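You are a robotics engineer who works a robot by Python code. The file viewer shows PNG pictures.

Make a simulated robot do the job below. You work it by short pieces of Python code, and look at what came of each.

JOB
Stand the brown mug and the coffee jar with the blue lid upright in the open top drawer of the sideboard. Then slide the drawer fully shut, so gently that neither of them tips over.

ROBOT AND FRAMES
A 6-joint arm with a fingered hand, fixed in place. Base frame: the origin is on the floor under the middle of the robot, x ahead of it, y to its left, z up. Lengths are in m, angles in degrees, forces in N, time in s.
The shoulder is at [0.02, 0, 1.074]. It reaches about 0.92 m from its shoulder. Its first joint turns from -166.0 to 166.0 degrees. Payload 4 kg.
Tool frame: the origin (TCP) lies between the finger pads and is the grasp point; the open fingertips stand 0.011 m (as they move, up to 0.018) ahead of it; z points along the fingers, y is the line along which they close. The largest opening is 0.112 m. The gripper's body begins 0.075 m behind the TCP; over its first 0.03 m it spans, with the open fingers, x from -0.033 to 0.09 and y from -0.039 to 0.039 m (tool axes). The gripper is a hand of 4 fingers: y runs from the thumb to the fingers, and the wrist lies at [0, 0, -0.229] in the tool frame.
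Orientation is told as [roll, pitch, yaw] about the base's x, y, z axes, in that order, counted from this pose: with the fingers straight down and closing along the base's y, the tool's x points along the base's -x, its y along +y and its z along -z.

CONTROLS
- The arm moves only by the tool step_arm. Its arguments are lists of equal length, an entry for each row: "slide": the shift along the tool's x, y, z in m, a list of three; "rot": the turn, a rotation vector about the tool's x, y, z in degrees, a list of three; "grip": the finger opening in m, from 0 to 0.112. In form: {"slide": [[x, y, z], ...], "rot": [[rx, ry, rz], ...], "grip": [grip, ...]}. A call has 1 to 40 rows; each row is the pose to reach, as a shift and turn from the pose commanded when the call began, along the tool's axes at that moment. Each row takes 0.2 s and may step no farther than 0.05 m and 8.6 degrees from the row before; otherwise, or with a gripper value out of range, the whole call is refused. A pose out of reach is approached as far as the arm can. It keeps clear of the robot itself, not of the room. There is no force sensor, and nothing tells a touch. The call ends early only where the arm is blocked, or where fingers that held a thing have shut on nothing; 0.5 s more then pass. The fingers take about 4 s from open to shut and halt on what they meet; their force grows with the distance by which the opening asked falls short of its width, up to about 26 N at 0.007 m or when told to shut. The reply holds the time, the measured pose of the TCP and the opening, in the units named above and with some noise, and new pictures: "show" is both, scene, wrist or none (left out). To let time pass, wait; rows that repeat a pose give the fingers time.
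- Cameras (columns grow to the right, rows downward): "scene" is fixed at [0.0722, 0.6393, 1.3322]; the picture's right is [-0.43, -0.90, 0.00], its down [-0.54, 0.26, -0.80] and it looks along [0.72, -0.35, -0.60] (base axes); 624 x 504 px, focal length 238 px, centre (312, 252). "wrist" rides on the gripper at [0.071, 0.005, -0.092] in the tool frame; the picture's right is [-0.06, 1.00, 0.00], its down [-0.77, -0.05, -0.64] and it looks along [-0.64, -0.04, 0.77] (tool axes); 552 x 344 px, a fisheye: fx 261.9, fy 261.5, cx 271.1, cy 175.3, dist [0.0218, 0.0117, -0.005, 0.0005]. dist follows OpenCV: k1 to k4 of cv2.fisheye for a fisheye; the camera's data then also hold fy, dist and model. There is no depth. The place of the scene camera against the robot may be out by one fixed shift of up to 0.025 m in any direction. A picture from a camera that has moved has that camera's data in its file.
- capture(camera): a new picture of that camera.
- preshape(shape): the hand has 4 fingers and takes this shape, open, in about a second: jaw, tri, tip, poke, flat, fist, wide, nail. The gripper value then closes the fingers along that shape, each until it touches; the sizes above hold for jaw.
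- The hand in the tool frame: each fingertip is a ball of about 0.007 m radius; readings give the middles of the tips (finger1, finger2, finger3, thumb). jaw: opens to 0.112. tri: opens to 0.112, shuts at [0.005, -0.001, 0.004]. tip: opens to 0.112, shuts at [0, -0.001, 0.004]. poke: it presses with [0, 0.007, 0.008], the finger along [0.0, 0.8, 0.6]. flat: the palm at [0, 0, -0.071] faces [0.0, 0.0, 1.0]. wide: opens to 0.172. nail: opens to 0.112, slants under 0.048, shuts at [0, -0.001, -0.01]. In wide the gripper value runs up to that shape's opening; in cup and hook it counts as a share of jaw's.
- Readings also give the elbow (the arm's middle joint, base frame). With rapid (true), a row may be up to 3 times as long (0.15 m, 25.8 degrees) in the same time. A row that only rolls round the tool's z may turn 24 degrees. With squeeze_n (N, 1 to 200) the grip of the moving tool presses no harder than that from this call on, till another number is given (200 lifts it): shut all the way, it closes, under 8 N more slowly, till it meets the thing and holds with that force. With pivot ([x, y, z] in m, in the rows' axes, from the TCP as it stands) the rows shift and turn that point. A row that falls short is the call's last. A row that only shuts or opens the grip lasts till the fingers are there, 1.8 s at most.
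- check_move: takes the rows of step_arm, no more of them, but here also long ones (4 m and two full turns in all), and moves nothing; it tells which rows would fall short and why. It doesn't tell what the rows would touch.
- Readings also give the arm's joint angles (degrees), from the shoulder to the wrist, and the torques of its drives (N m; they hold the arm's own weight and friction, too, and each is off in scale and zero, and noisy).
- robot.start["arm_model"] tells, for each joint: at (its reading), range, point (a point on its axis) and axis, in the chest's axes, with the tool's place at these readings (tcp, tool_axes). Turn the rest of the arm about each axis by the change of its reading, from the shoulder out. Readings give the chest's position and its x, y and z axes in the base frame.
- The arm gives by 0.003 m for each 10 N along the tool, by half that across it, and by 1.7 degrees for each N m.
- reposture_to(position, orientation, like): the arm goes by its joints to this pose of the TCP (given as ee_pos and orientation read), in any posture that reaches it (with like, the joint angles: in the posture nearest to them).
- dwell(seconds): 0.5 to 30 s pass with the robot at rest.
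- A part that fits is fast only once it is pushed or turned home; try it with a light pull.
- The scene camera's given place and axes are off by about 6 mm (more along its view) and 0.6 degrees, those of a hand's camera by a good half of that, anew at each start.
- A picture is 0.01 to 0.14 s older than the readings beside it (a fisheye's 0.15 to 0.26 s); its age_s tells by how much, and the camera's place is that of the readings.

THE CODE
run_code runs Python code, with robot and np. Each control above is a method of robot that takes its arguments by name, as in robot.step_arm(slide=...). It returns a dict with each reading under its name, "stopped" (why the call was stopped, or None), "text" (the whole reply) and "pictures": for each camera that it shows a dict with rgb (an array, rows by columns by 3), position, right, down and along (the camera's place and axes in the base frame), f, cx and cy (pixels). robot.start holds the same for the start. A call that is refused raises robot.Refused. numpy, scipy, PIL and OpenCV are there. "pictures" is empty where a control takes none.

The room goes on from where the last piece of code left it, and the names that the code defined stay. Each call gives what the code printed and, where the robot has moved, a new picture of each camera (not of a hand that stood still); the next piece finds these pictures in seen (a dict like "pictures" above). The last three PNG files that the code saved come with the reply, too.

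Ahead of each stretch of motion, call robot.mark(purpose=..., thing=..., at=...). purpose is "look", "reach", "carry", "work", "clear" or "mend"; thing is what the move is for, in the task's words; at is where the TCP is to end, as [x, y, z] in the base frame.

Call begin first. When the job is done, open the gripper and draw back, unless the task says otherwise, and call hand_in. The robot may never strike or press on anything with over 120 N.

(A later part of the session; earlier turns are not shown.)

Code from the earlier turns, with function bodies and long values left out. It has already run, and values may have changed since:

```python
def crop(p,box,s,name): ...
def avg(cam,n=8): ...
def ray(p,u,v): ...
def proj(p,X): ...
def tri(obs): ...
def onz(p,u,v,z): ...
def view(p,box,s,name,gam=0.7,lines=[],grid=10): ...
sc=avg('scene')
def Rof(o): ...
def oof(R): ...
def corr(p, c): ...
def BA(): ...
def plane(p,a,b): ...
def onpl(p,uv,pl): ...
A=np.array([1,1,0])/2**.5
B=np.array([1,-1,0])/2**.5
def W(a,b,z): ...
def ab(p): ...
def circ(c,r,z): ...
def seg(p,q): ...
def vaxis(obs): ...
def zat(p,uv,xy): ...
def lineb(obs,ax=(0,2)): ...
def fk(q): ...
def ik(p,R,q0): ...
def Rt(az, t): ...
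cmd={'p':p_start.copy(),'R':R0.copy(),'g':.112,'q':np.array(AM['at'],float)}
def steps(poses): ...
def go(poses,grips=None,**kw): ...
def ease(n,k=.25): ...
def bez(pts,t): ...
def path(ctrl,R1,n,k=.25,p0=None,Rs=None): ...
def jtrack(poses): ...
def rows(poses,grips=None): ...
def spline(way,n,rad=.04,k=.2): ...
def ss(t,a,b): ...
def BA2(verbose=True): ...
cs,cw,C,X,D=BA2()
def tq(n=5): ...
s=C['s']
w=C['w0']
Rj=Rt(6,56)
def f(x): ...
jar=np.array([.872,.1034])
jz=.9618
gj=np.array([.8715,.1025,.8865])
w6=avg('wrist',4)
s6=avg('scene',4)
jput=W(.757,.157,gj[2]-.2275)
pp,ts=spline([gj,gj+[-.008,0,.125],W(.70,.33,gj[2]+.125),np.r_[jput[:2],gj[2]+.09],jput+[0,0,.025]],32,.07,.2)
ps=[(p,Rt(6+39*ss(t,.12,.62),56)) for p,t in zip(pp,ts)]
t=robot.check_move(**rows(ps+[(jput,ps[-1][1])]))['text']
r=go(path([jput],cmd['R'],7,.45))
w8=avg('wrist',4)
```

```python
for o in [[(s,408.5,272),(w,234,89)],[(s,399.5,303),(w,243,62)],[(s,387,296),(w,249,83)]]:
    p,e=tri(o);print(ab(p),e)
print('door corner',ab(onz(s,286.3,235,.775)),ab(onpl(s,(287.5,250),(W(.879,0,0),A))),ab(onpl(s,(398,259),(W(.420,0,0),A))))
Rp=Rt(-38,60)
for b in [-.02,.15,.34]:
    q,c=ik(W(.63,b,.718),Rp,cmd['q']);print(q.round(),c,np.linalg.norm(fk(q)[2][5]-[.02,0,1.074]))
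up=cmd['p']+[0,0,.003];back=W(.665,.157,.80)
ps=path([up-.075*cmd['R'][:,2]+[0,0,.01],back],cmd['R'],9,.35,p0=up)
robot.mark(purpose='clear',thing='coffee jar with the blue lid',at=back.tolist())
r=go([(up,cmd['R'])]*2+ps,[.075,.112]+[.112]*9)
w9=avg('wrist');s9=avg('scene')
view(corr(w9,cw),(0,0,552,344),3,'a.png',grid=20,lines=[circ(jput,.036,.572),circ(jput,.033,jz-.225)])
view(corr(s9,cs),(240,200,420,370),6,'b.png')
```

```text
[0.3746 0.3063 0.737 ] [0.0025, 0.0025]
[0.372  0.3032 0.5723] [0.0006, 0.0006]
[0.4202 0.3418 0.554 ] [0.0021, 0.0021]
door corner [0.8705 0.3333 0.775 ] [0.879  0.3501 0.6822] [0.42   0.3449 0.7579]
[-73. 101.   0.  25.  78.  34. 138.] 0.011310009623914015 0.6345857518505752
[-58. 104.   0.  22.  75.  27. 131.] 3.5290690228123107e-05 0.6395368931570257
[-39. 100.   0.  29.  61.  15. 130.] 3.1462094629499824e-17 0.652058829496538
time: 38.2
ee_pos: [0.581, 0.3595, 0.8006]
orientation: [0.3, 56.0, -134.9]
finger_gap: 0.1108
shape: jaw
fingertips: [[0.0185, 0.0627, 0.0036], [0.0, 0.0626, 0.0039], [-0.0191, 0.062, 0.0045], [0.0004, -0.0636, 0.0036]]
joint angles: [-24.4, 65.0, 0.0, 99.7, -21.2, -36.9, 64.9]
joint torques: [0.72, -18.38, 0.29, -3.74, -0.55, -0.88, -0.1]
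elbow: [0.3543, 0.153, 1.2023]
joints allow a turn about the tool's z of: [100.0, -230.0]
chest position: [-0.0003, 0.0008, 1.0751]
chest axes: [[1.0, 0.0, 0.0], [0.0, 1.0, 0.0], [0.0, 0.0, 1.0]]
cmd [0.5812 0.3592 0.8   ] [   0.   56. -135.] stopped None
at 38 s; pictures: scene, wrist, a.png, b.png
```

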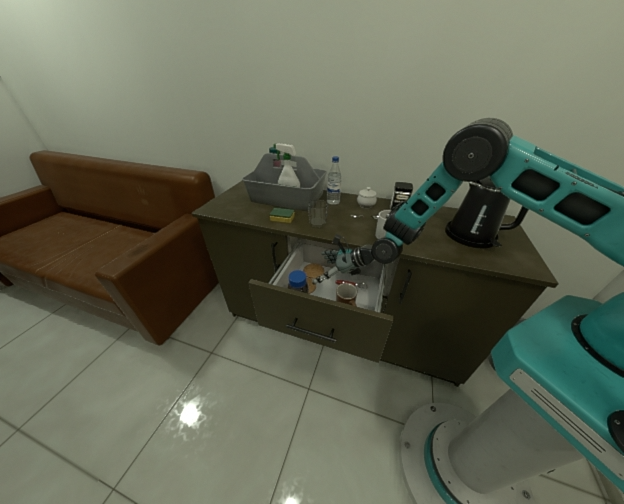

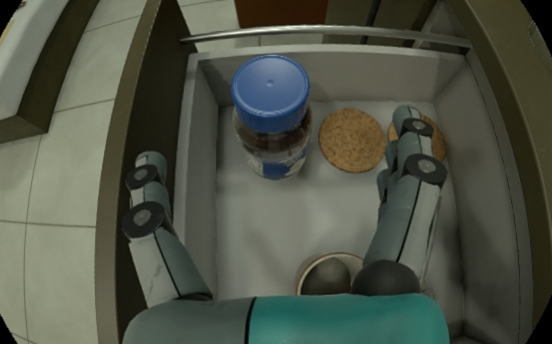

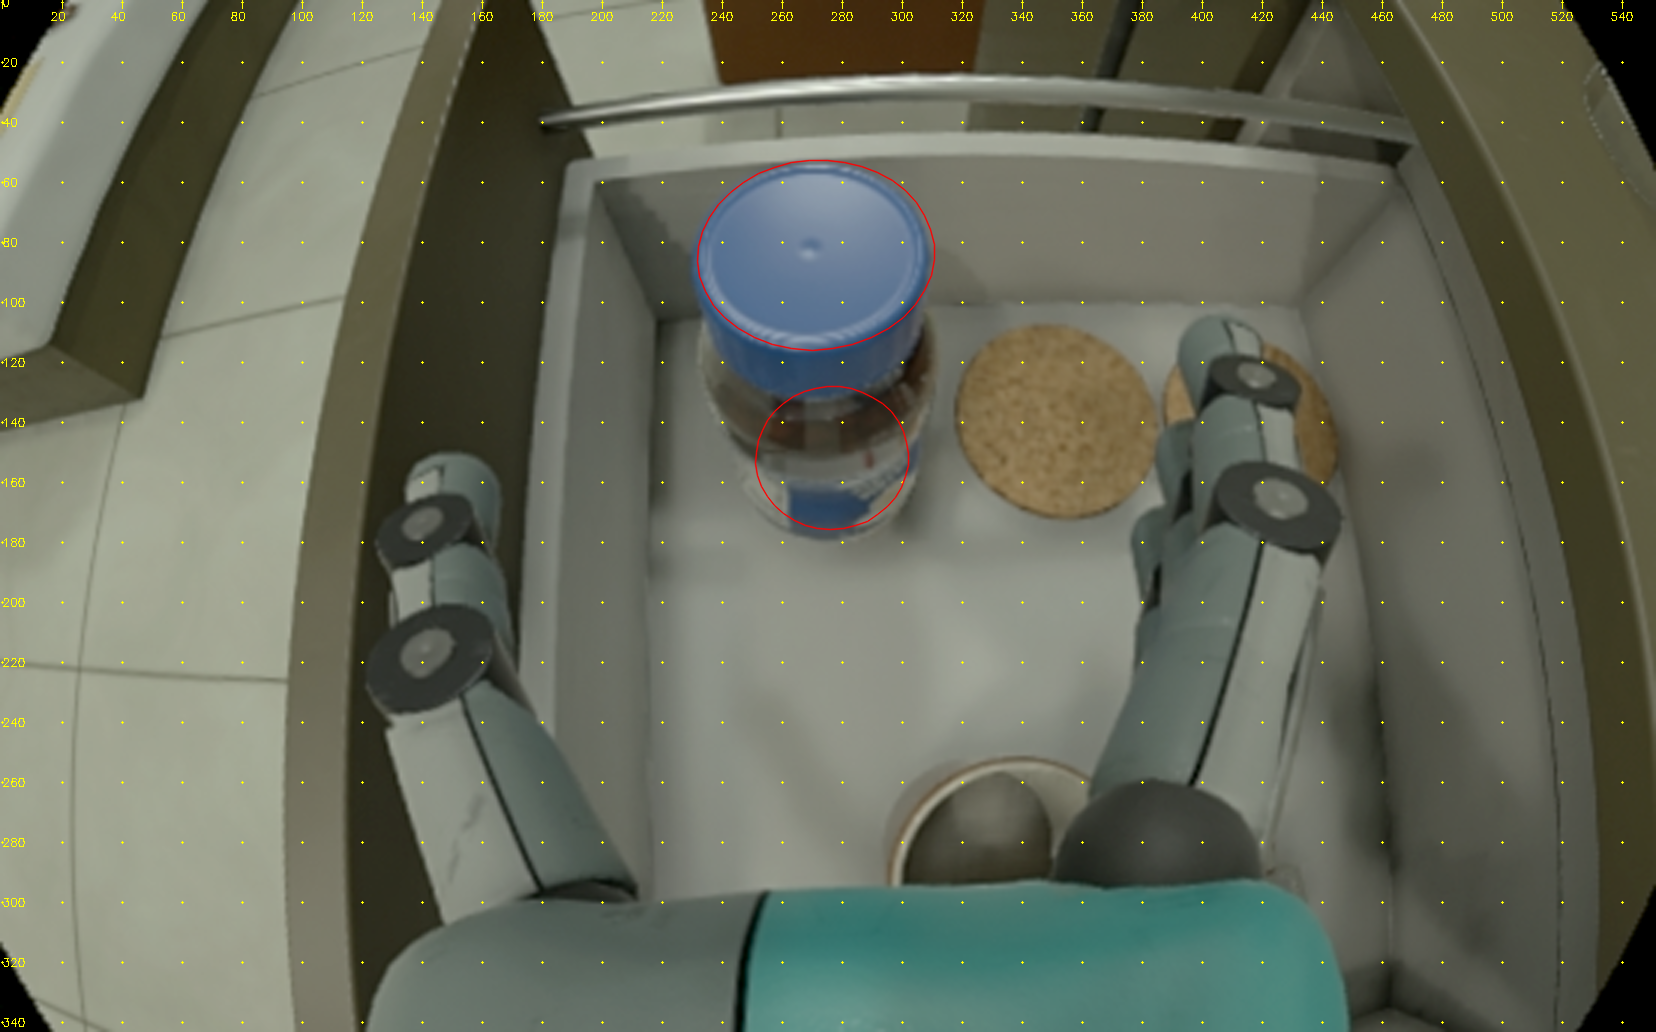

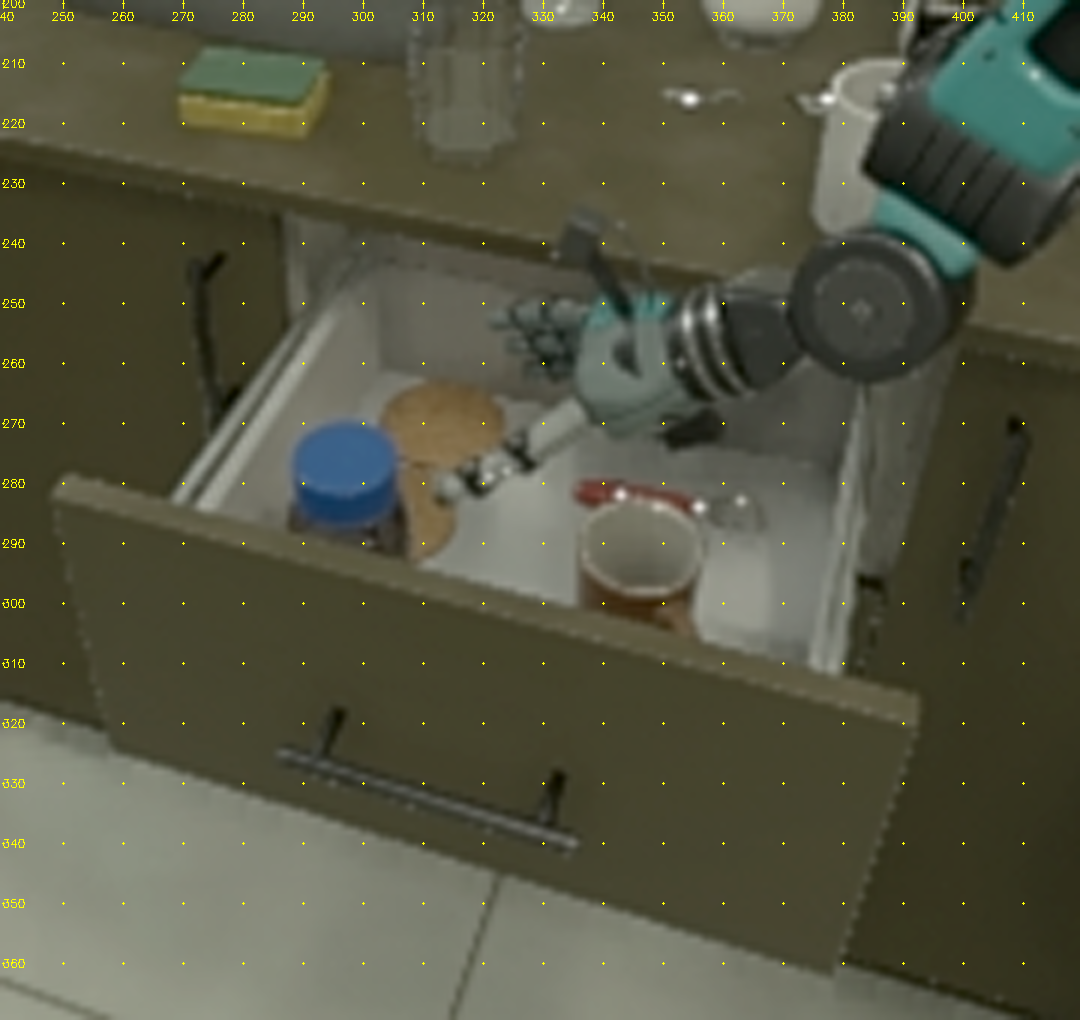

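```python
w9c=corr(w9,cw)
print('underside of top',ab(onpl(w9c,(527,190),(W(0,.33,0),B))),ab(onpl(s,(340,244.5),(W(0,.33,0),B))))
for a in [.55,.58,.61]:
  for az,tl in [(-30,60),(-30,55),(-25,55)]:
    print(a,az,tl,[ (ik(W(a,b,.725),Rt(az,tl),cmd['q'])[0].round().tolist(),round(ik(W(a,b,.725),Rt(az,tl),cmd['q'])[1],5)) for b in [-.02,.325]])
```

```text
underside of top [0.6433 0.33   0.7872] [0.6411 0.33   0.7829]
0.55 -30 60 [([-78.0, 87.0, 0.0, 68.0, 67.0, 27.0, 165.0], np.float64(0.0)), ([-38.0, 82.0, 0.0, 83.0, 55.0, -10.0, 156.0], np.float64(0.0))]
0.55 -30 55 [([-76.0, 83.0, 0.0, 73.0, 61.0, 26.0, 168.0], np.float64(0.0)), ([-37.0, 79.0, 0.0, 84.0, 50.0, -9.0, 153.0], np.float64(0.0))]
0.55 -25 55 [([-76.0, 82.0, 0.0, 79.0, 59.0, 20.0, 170.0], np.float64(0.0)), ([-36.0, 78.0, 0.0, 89.0, 48.0, -15.0, 152.0], np.float64(0.0))]
0.58 -30 60 [([-76.0, 92.0, 0.0, 54.0, 71.0, 29.0, 155.0], np.float64(0.0)), ([-39.0, 84.0, 0.0, 74.0, 54.0, -6.0, 151.0], np.float64(0.0))]
0.58 -30 55 [([-75.0, 87.0, 0.0, 61.0, 64.0, 29.0, 160.0], np.float64(0.0)), ([-37.0, 81.0, 0.0, 76.0, 49.0, -4.0, 149.0], np.float64(0.0))]
0.58 -25 55 [([-75.0, 84.0, 0.0, 69.0, 61.0, 22.0, 163.0], np.float64(0.0)), ([-36.0, 80.0, 0.0, 81.0, 47.0, -10.0, 147.0], np.float64(0.0))]
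0.61 -30 60 [([-75.0, 102.0, 0.0, 25.0, 81.0, 32.0, 134.0], np.float64(5e-05)), ([-39.0, 87.0, 0.0, 64.0, 54.0, -1.0, 145.0], np.float64(0.0))]
0.61 -30 55 [([-74.0, 93.0, 0.0, 44.0, 70.0, 32.0, 147.0], np.float64(0.0)), ([-38.0, 84.0, 0.0, 66.0, 49.0, 1.0, 143.0], np.float64(0.0))]
0.61 -25 55 [([-74.0, 89.0, 0.0, 57.0, 64.0, 25.0, 154.0], np.float64(0.0)), ([-37.0, 82.0, 0.0, 71.0, 46.0, -6.0, 143.0], np.float64(0.0))]
at 38 s; pictures: none, as the robot has not moved
```

```python
pa,pz=.585,.725
p0=W(pa,.002,pz)
pp,ts=spline([cmd['p'],W(.635,.11,.84),W(pa,-.035,.84),p0],19,.07,.2)
ps=[(p,Rt(45-73*ss(t,-.0,.85),56-t)) for p,t in zip(pp,ts)]
gr=np.maximum(.014,np.linspace(.106,.008,19))
Rp=ps[-1][1]
print(steps(ps));jtrack(ps[::2])
t=robot.check_move(**rows(ps+[(W(pa,b,pz),Rp) for b in [.1,.2,.33]]))['text'];print(t)
if 'every row is in reach' in t and steps(ps)[1]<8.6:
    robot.mark(purpose='reach',thing='top drawer',at=p0.tolist())
    r=go(ps,gr)
    w10=avg('wrist');s10=avg('scene')
    view(corr(w10,cw),(0,0,552,344),3,'a.png',grid=20,lines=[seg(X['hL'],X['hR']),seg(W(.422,.0417,.775),W(.877,.0417,.775))])
```

```text
(np.float64(0.02010626471514204), np.float64(8.448716128245753))
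[0.664 0.155 0.802] [-25.  65.   0. 100. -21. -37.  65.] 
[0.655 0.141 0.814] [-27.  62.   0. 104. -17. -40.  69.] 
[0.638 0.11  0.831] [-38.  58.   0. 111.   4. -45.  95.] 
[0.623 0.074 0.839] [-53.  59.   0. 112.  34. -36. 132.] 
[0.61  0.036 0.84 ] [-65.  61.   0. 104.  48. -14. 152.] 
[ 0.596 -0.001  0.835] [-72.  66.   0.  91.  56.   9. 158.] 
[ 0.586 -0.021  0.804] [-75.  74.   0.  77.  62.  23. 160.] 
[ 0.585 -0.011  0.765] [-74.  80.   0.  70.  63.  25. 160.] 
[ 0.585 -0.001  0.735] [-73.  84.   0.  67.  62.  24. 161.] 
[0.585 0.002 0.725] [-72.  85.   0.  67.  62.  24. 161.] 
every row is in reach
fingertips at the last pose, as now bent (base frame): [[0.63, 0.118, 0.739], [0.621, 0.123, 0.723], [0.612, 0.129, 0.707], [0.679, 0.236, 0.724]]
time: 42.5
ee_pos: [0.415, 0.4121, 0.7242]
orientation: [-0.1, 55.2, 151.9]
finger_gap: 0.0145
shape: jaw
fingertips: [[0.0187, 0.0118, 0.0041], [0.0006, 0.0116, 0.0029], [-0.0191, 0.0122, 0.004], [-0.0004, -0.0117, 0.0014]]
joint angles: [-72.4, 85.4, 0.0, 66.5, 61.7, 23.7, 161.2]
joint torques: [0.48, -19.94, 0.12, -3.68, 1.41, -0.53, -0.03]
elbow: [0.1387, 0.3709, 1.0694]
joints allow a turn about the tool's z of: [10.0, -330.0]
chest position: [-0.0003, 0.0008, 1.0751]
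chest axes: [[1.0, 0.0, 0.0], [0.0, 1.0, 0.0], [0.0, 0.0, 1.0]]
cmd [0.4151 0.4122 0.725 ] [  0.  55. 152.] stopped None
at 42 s; pictures: scene, wrist, a.png
```

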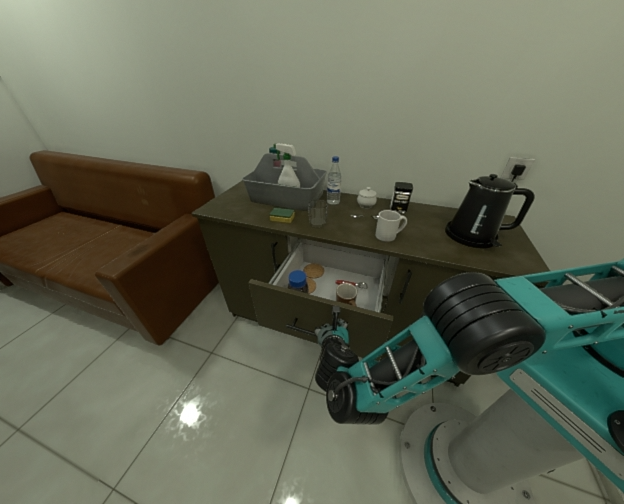

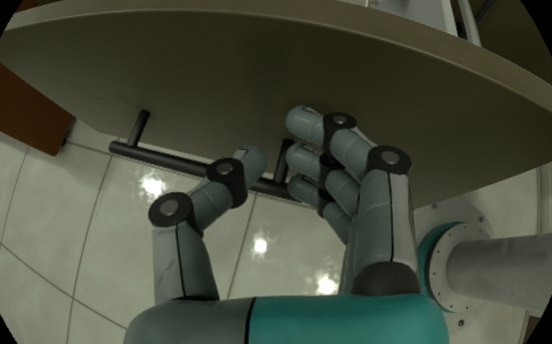

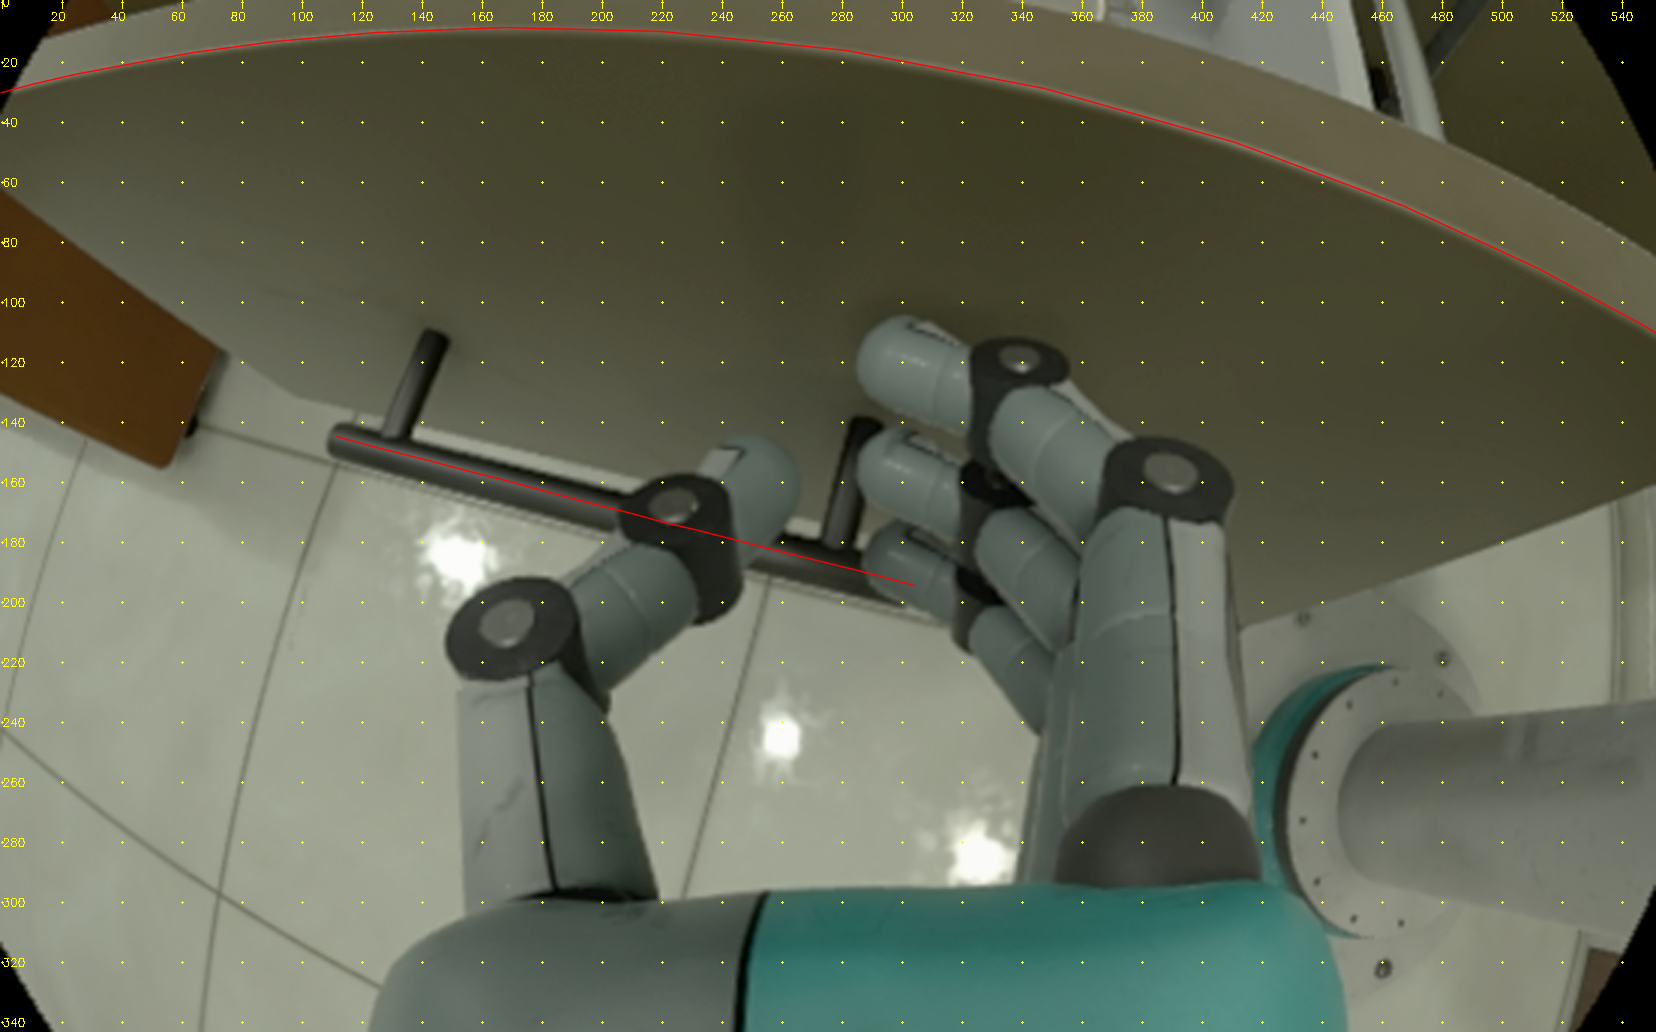

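```python
v=np.r_[[.003]*6,np.linspace(.004,.0105,7),[.0105]*17,np.linspace(.0105,.002,8)]
bs=.002+np.cumsum(v)*(.295/v.sum())
ps=[(W(pa,b,pz),Rp) for b in bs]
print(len(ps),steps(ps))
robot.mark(purpose='work',thing='top drawer',at=W(pa,.32,pz).tolist())
r=go(ps)
print(ab(np.array(r['ee_pos'])))
w11=avg('wrist');s11=avg('scene')
view(corr(w11,cw),(0,0,552,344),3,'a.png',grid=20,gam=.55)
view(corr(s11,cs),(240,200,440,340),6,'b.png',gam=.55)
```

```text
38 (np.float64(0.01042052144659389), np.float64(0.0))
time: 50.5
ee_pos: [0.6224, 0.2059, 0.7257]
orientation: [-0.1, 55.2, 151.9]
finger_gap: 0.014
shape: jaw
fingertips: [[0.0193, 0.0142, 0.005], [-0.0003, 0.0131, 0.0038], [-0.0188, 0.013, 0.0044], [-0.0001, -0.015, 0.0028]]
joint angles: [-40.4, 81.0, 0.0, 77.9, 49.9, -4.3, 150.4]
joint torques: [3.43, -19.15, 0.51, -4.13, 2.37, -0.7, -0.1]
elbow: [0.3198, 0.2519, 1.0977]
joints allow a turn about the tool's z of: [20.0, -320.0]
chest position: [-0.0004, 0.0009, 1.0751]
chest axes: [[1.0, 0.0, 0.0001], [0.0, 1.0, -0.0001], [-0.0001, 0.0001, 1.0]]
cmd [0.6237 0.2036 0.725 ] [  0.  55. 152.] stopped None
[0.5857 0.2945 0.7257]
at 50 s; pictures: scene, wrist, a.png, b.png
```

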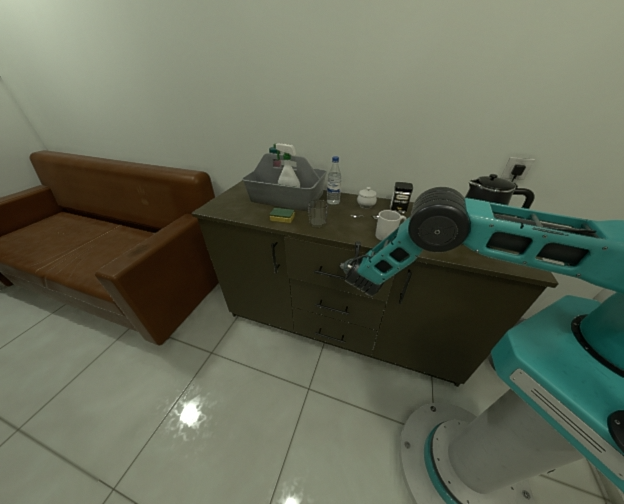

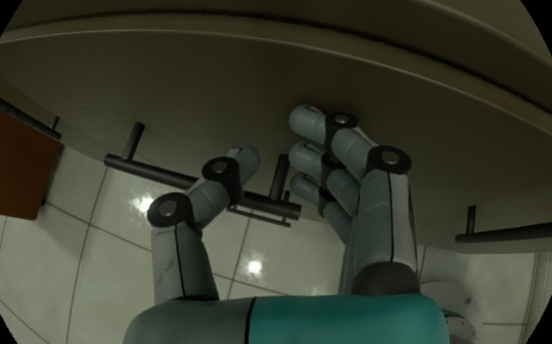

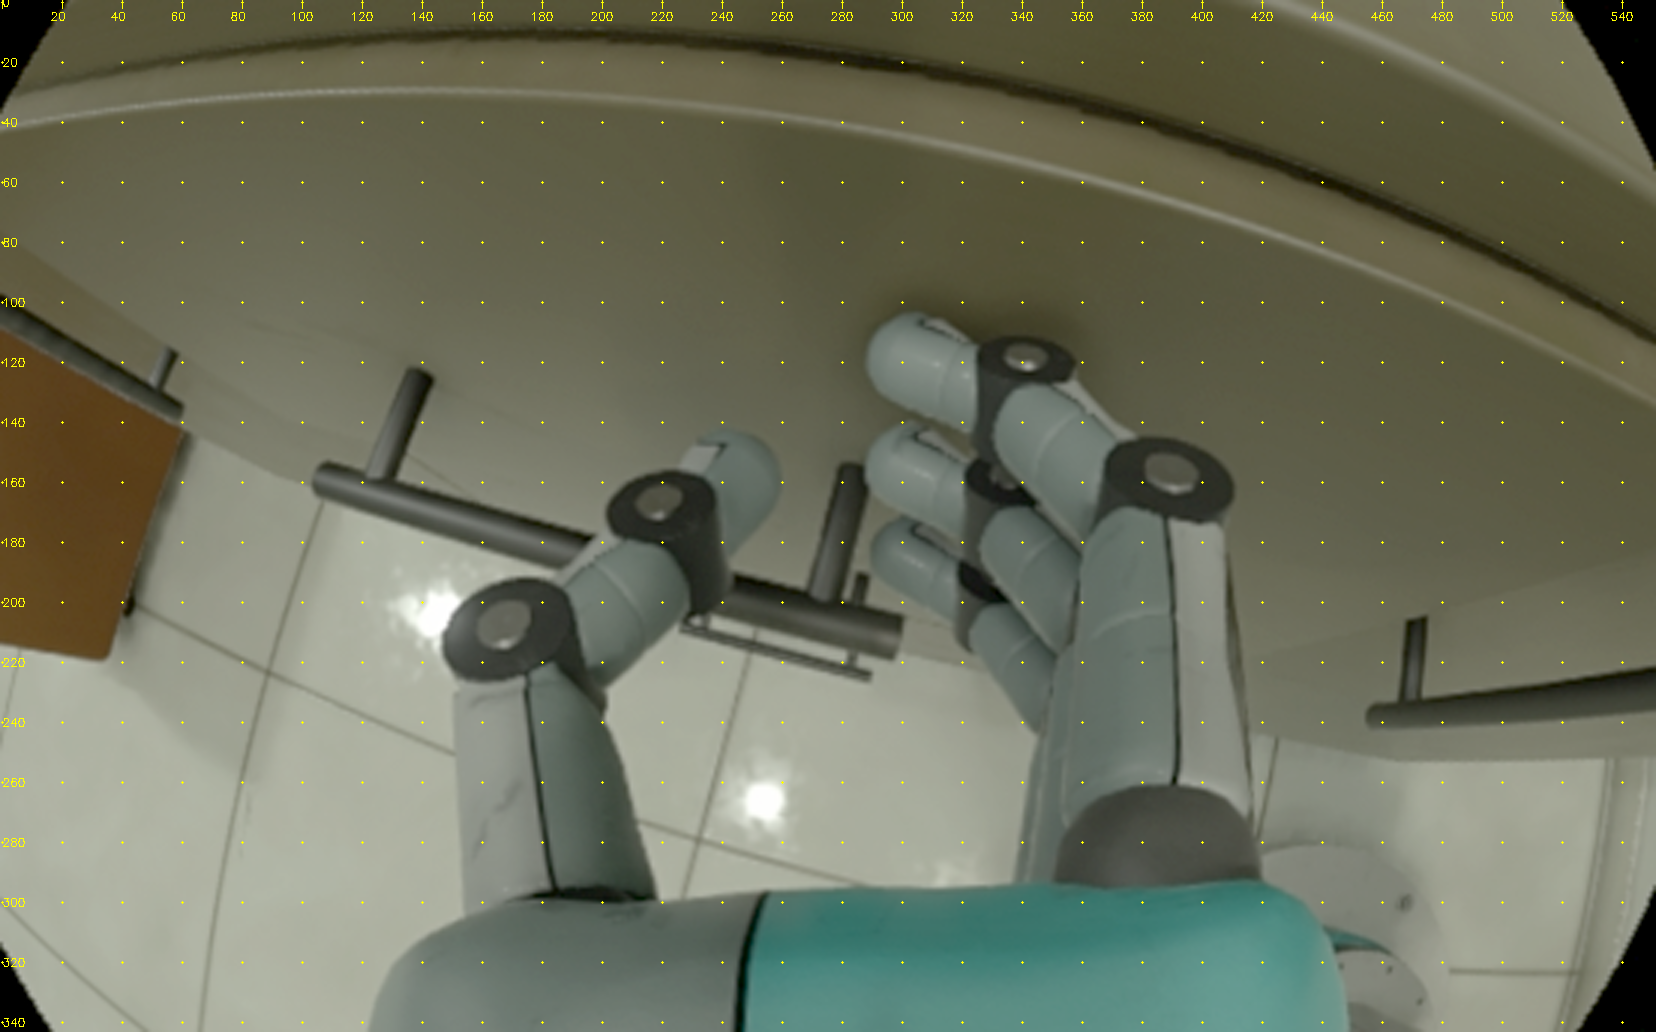

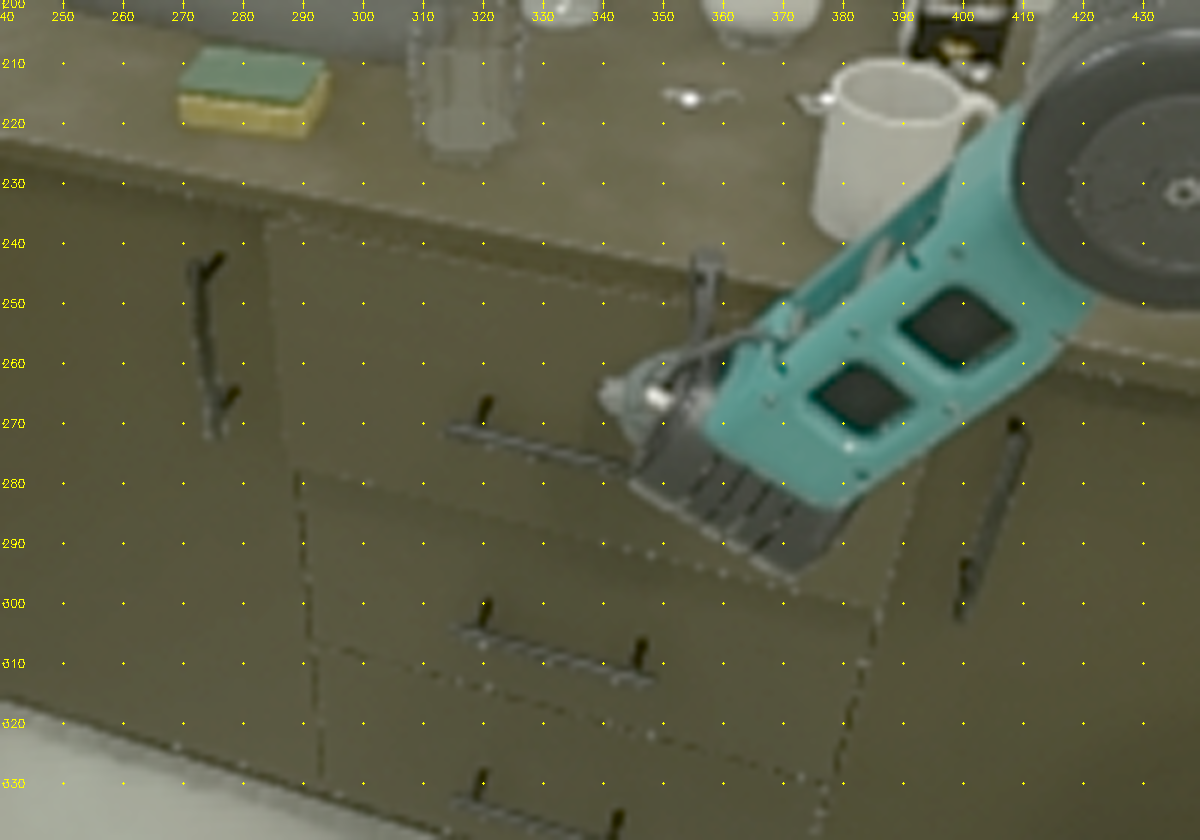

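```python
w11c=corr(w11,cw);s11c=corr(s11,cs)
print('front',[ab(onz(w11c,*u,.775)) for u in [(140,29.5),(260,38),(440,83)]])
print('posts',[ab(onz(w11c,*u,.6583)) for u in [(139.5,124),(284,156)]], ab(onz(s,320.7,266.5,.6583)))
print('counter edge',ab(onz(w11c,480,25,.797)))
for o in [[(w11c,471.5,206),(w,232.5,76.5),(s,401,294)],[(w11c,287,191),(s,346.5,306.7)],[(w11c,57,116.5),(s,278.5,265)]]:
    p,e=tri(o);print(ab(p),e)
```

```text
front [array([0.6454, 0.3238, 0.775 ]), array([0.594 , 0.3237, 0.775 ]), array([0.5297, 0.3237, 0.775 ])]
posts [array([0.7146, 0.3221, 0.6583]), array([0.5856, 0.3222, 0.6583])] [0.7133 0.3185 0.6583]
counter edge [0.5252 0.3342 0.797 ]
[0.3717 0.3407 0.59  ] [0.0025, 0.001, 0.002]
[0.5862 0.344  0.4169] [0.0002, 0.0002]
[0.9215 0.3298 0.5972] [0.0009, 0.0009]
at 50 s; pictures: none, as the robot has not moved
```

```python
pe=W(pa,.324,pz)
robot.mark(purpose='work',thing='top drawer',at=pe.tolist())
r=go(path([pe],Rp,10,.35))
print(ab(np.array(r['ee_pos'])))
w12=avg('wrist');s12=avg('scene')
view(corr(w12,cw),(0,0,552,344),3,'a.png',grid=20,gam=.55)
view(corr(s12,cs),(240,200,440,340),6,'b.png',gam=.55)
```

```text
time: 52.9
ee_pos: [0.6388, 0.188, 0.7256]
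orientation: [-0.1, 55.2, 151.9]
finger_gap: 0.0135
shape: jaw
fingertips: [[0.0187, 0.0089, 0.0015], [-0.0003, 0.0131, 0.0038], [-0.0188, 0.013, 0.0044], [-0.0001, -0.015, 0.0028]]
joint angles: [-37.6, 81.2, 0.0, 76.8, 48.7, -5.6, 148.1]
joint torques: [8.38, -21.68, 0.62, -6.23, 3.71, -1.96, -0.07]
elbow: [0.3267, 0.2376, 1.0986]
joints allow a turn about the tool's z of: [20.0, -320.0]
chest position: [-0.0005, 0.0009, 1.0751]
chest axes: [[1.0, 0.0, 0.0002], [0.0, 1.0, -0.0001], [-0.0002, 0.0001, 1.0]]
cmd [0.6428 0.1846 0.725 ] [  0.  55. 152.] stopped None
[0.5846 0.3188 0.7256]
at 53 s; pictures: scene, wrist, a.png, b.png
```

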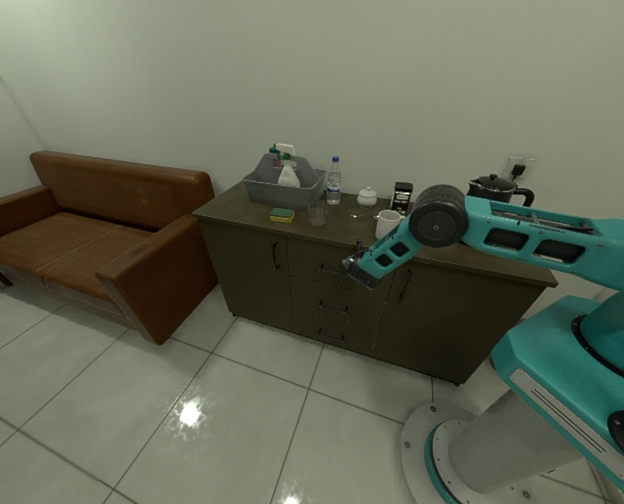

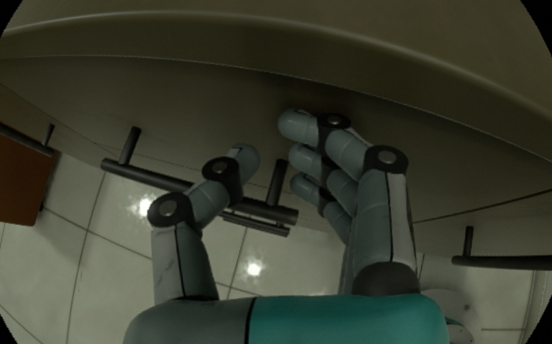

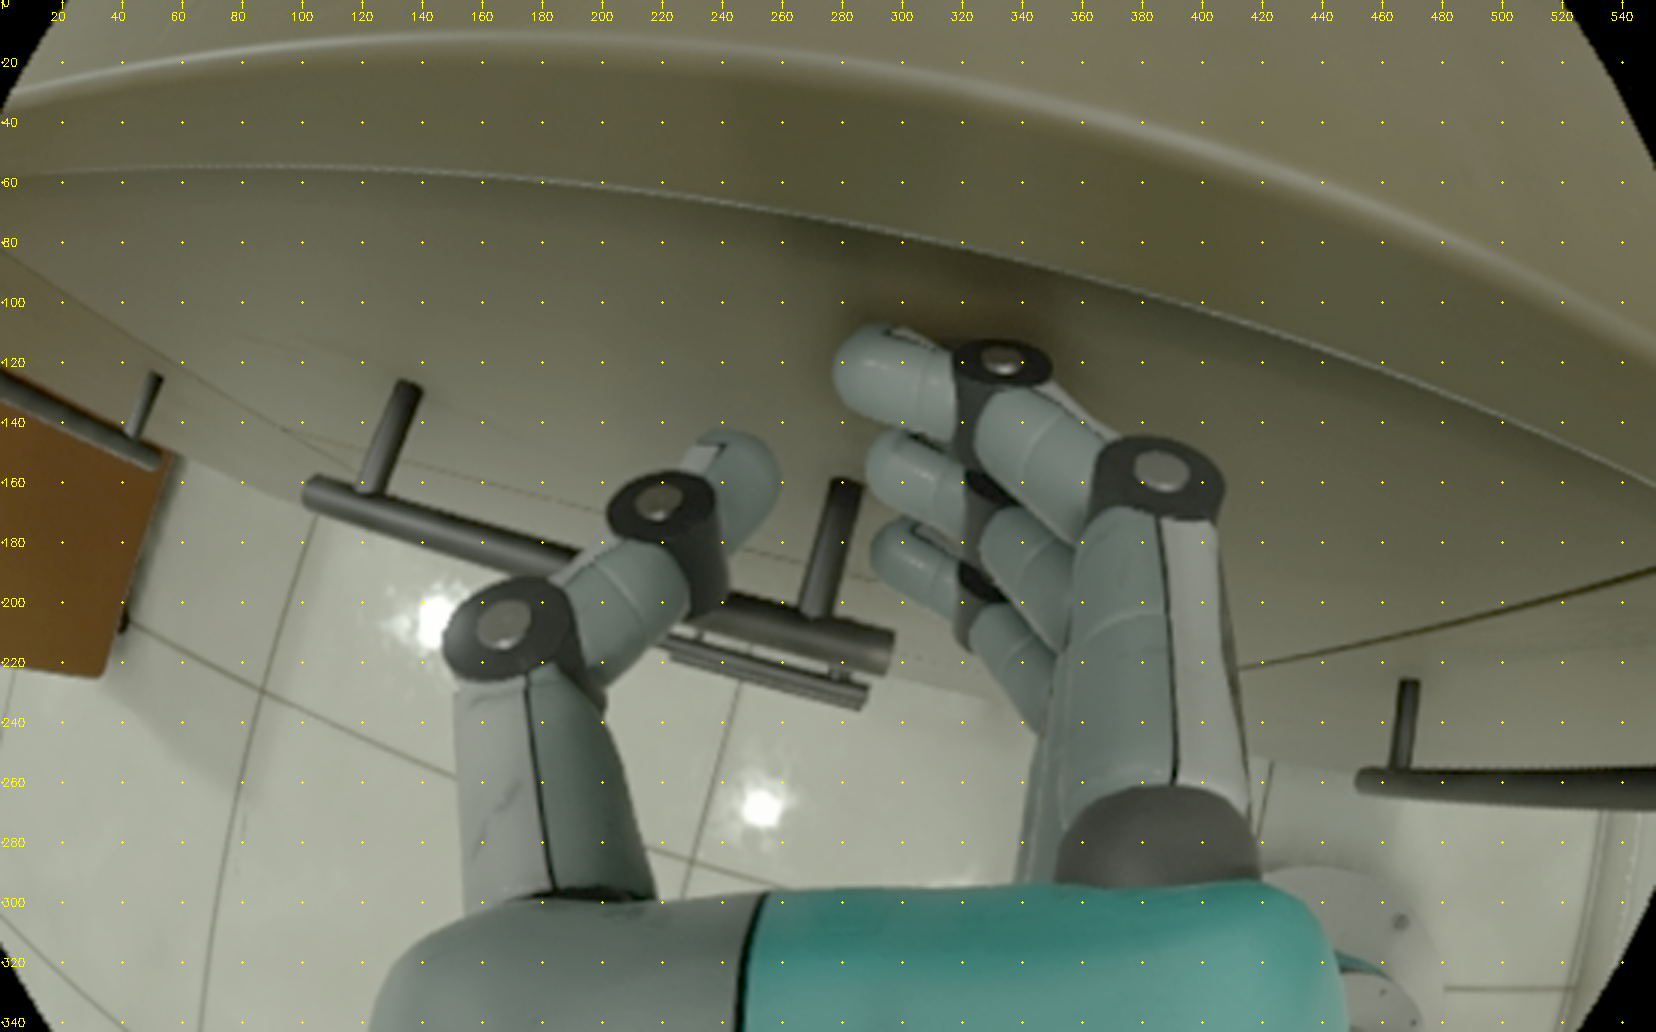

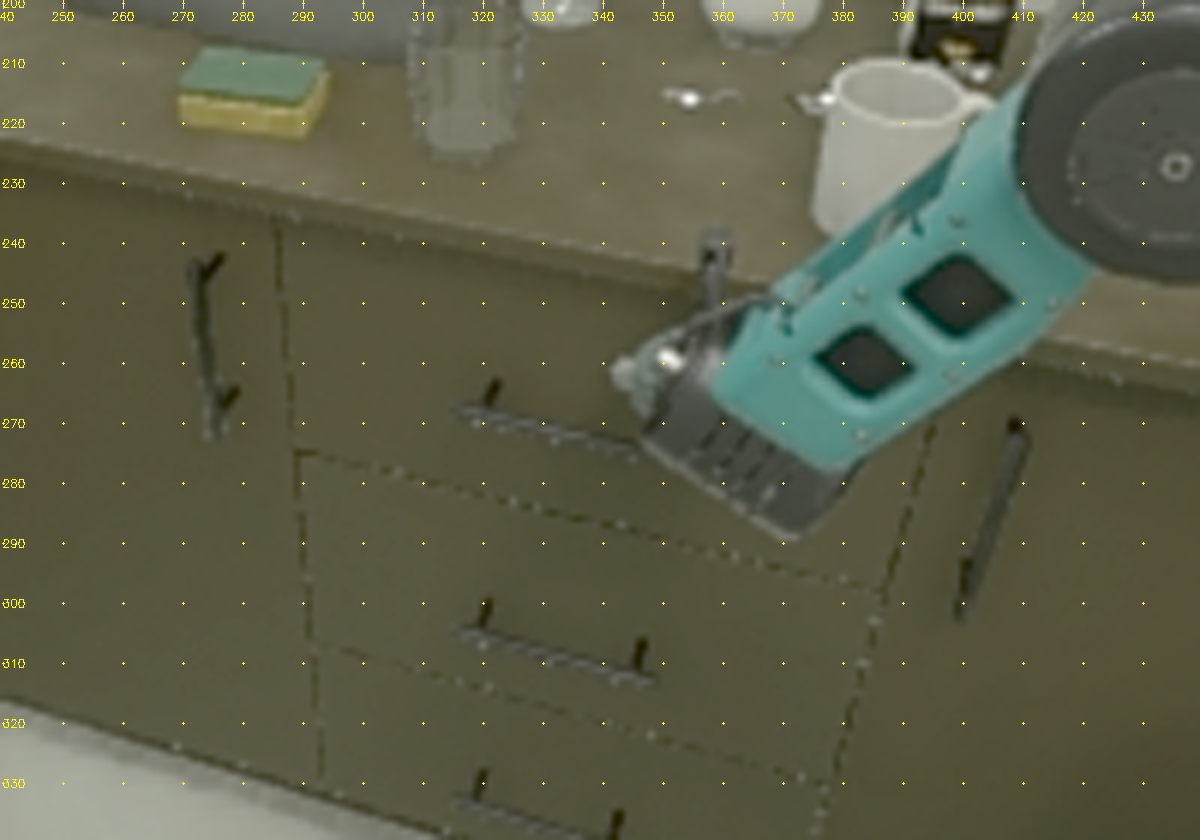

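```python
pe=W(.575,.19,.81)
robot.mark(purpose='clear',thing='top drawer',at=pe.tolist())
r=go(path([W(pa,.25,.735),pe],Rp,14,.3),np.r_[[.014]*3,np.linspace(.025,.112,11)])
w13=avg('wrist');s13=avg('scene')
view(corr(s13,cs),(230,135,440,345),5,'a.png',grid=20,gam=.55)
view(corr(w13,cw),(0,0,552,344),3,'b.png',grid=20,gam=.55)
d=np.abs(s13['rgb'].astype(int)-sc['rgb'].astype(int)).clip(0,63)*4
crop(d.astype(np.uint8),(180,120,570,300),3,'c.png')
```

```text
time: 56.2
ee_pos: [0.541, 0.2729, 0.8104]
orientation: [-0.1, 55.0, 152.0]
finger_gap: 0.066
shape: jaw
fingertips: [[0.019, 0.0394, 0.0047], [-0.0005, 0.0408, 0.0054], [-0.0189, 0.0399, 0.0045], [0.0, -0.0401, 0.0026]]
joint angles: [-52.6, 68.5, 0.0, 91.4, 54.2, 4.1, 158.3]
joint torques: [0.88, -18.2, 0.33, -3.51, 1.56, -0.54, -0.1]
elbow: [0.2475, 0.2987, 1.1795]
joints allow a turn about the tool's z of: [10.0, -330.0]
chest position: [-0.0003, 0.0008, 1.0751]
chest axes: [[1.0, 0.0, 0.0], [0.0, 1.0, 0.0], [0.0, 0.0, 1.0]]
cmd [0.5409 0.2722 0.81  ] [  0.  55. 152.] stopped None
at 57 s; pictures: scene, wrist, a.png, b.png, c.png
```

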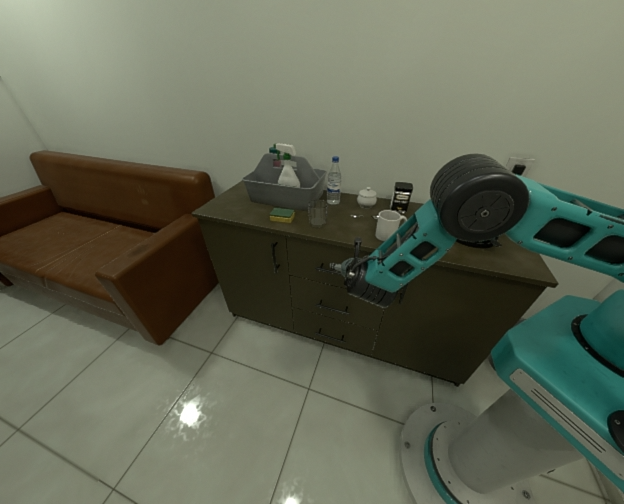

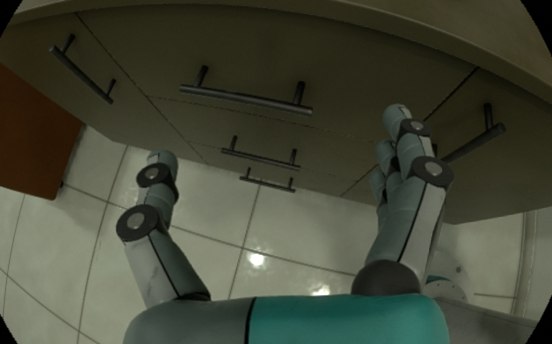

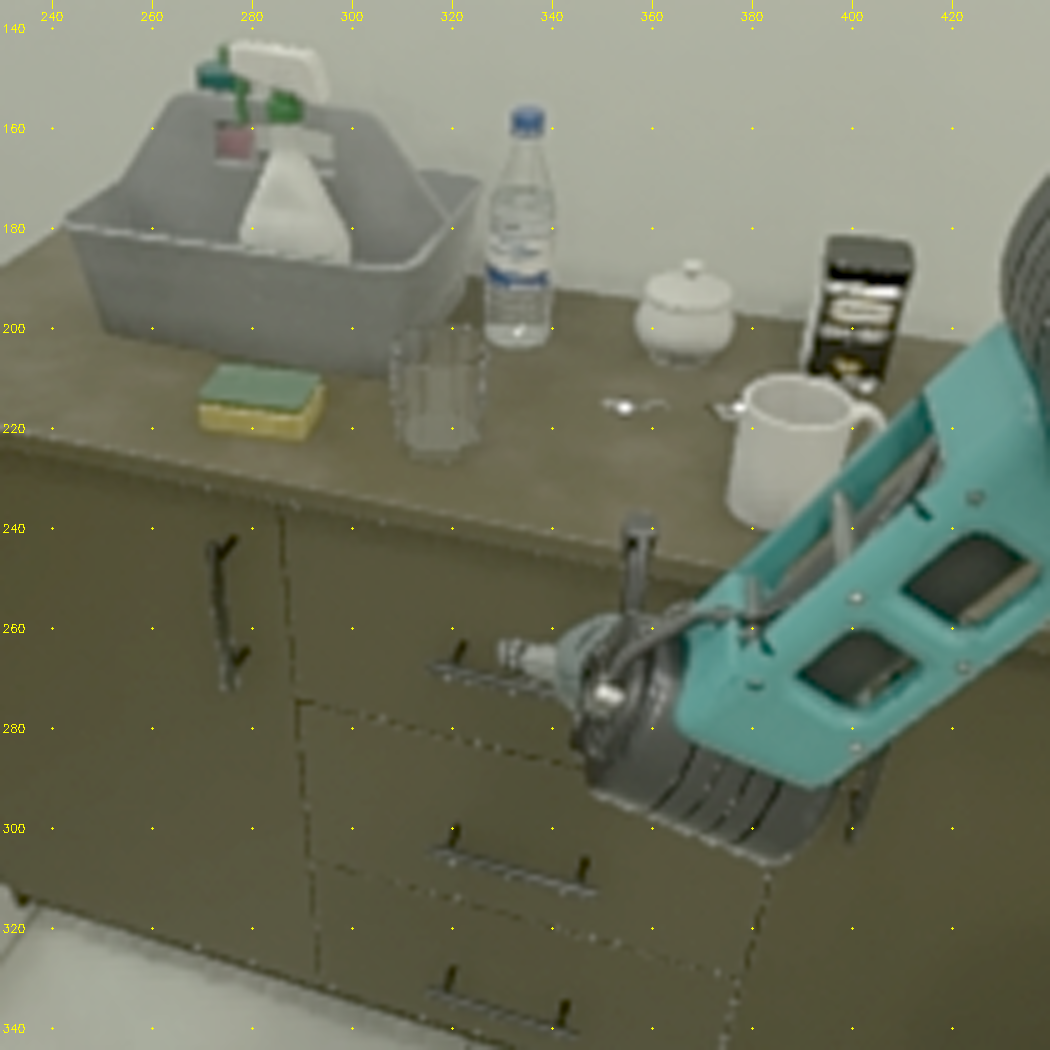

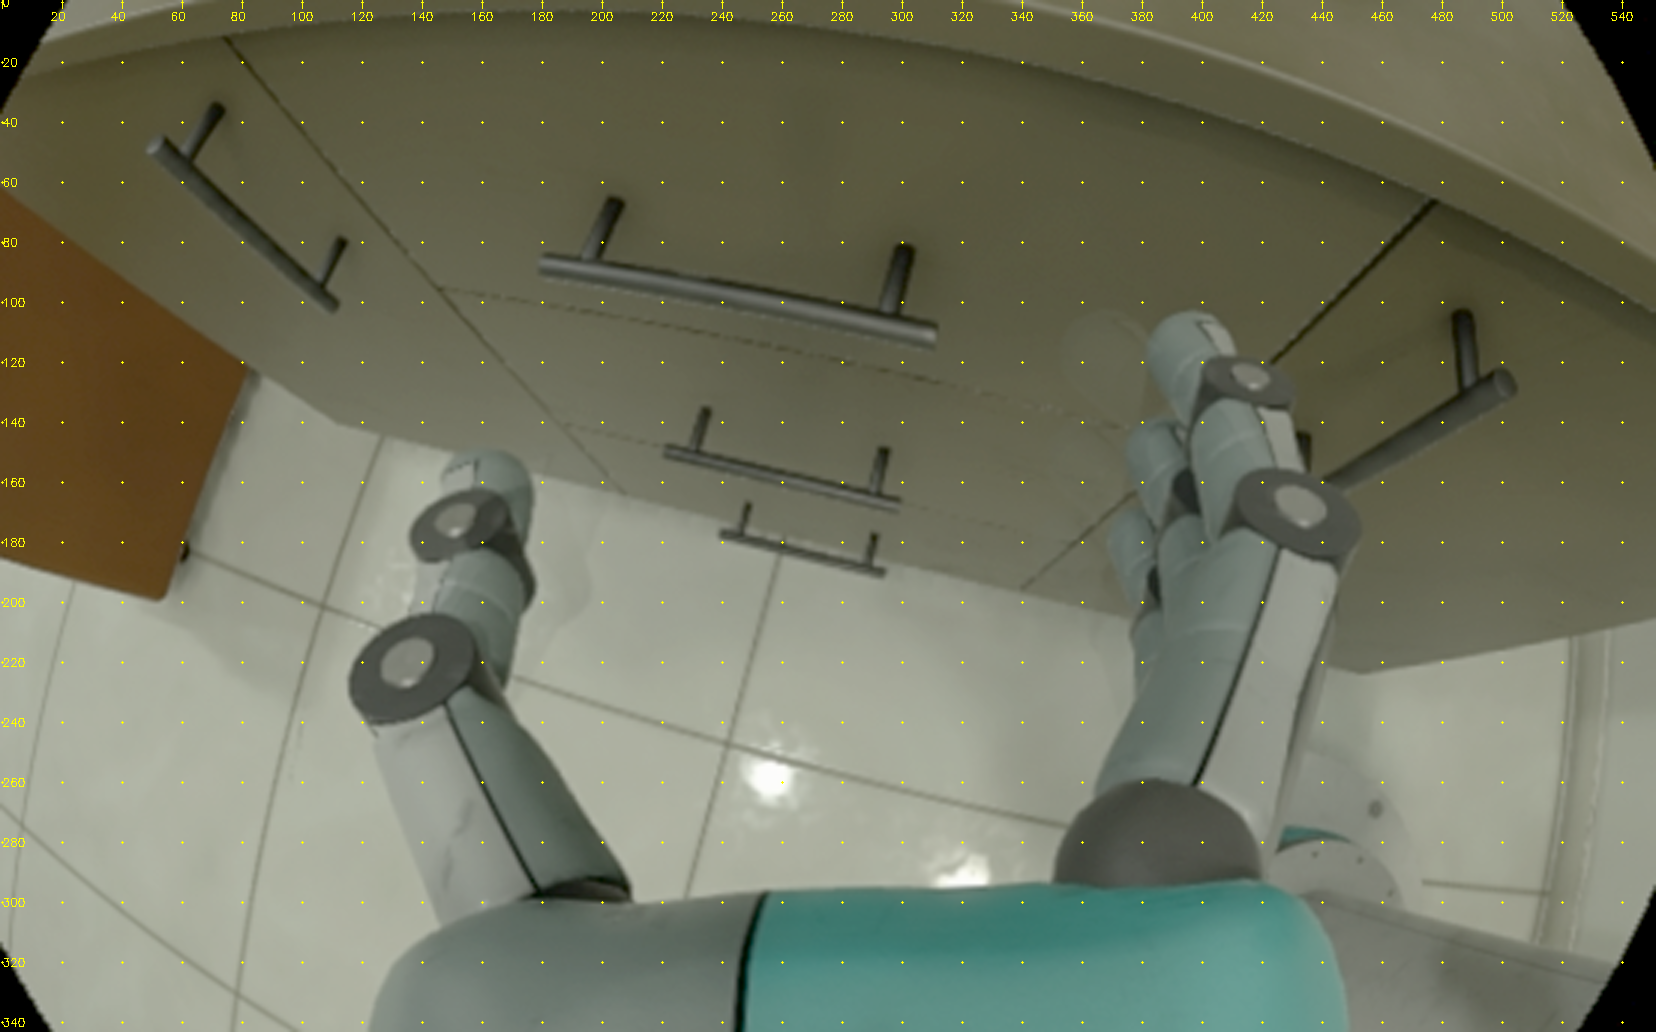

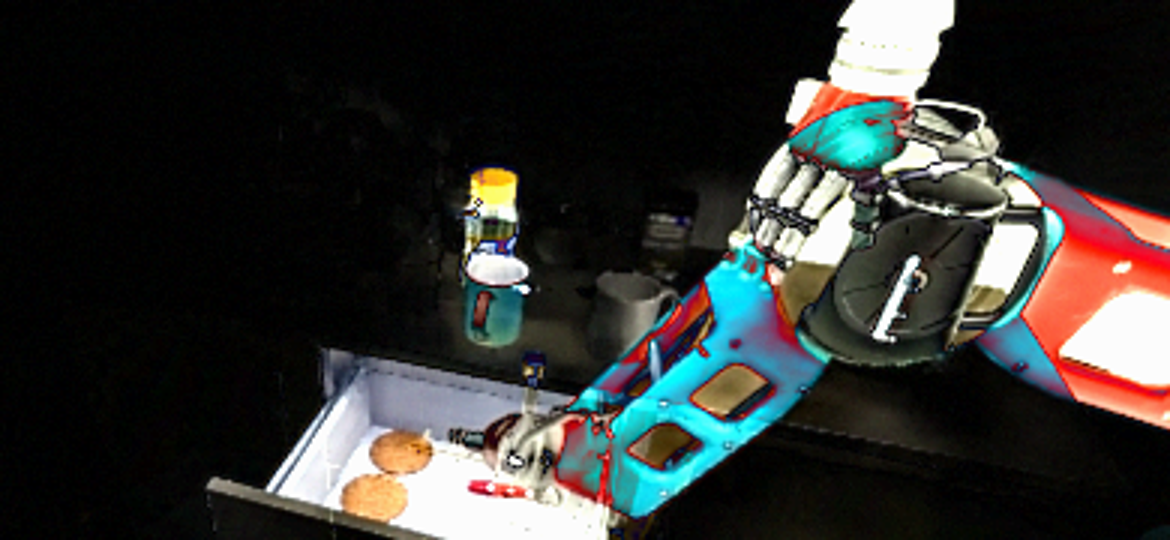

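Request:
hand_in()

```text
Handed in.
```

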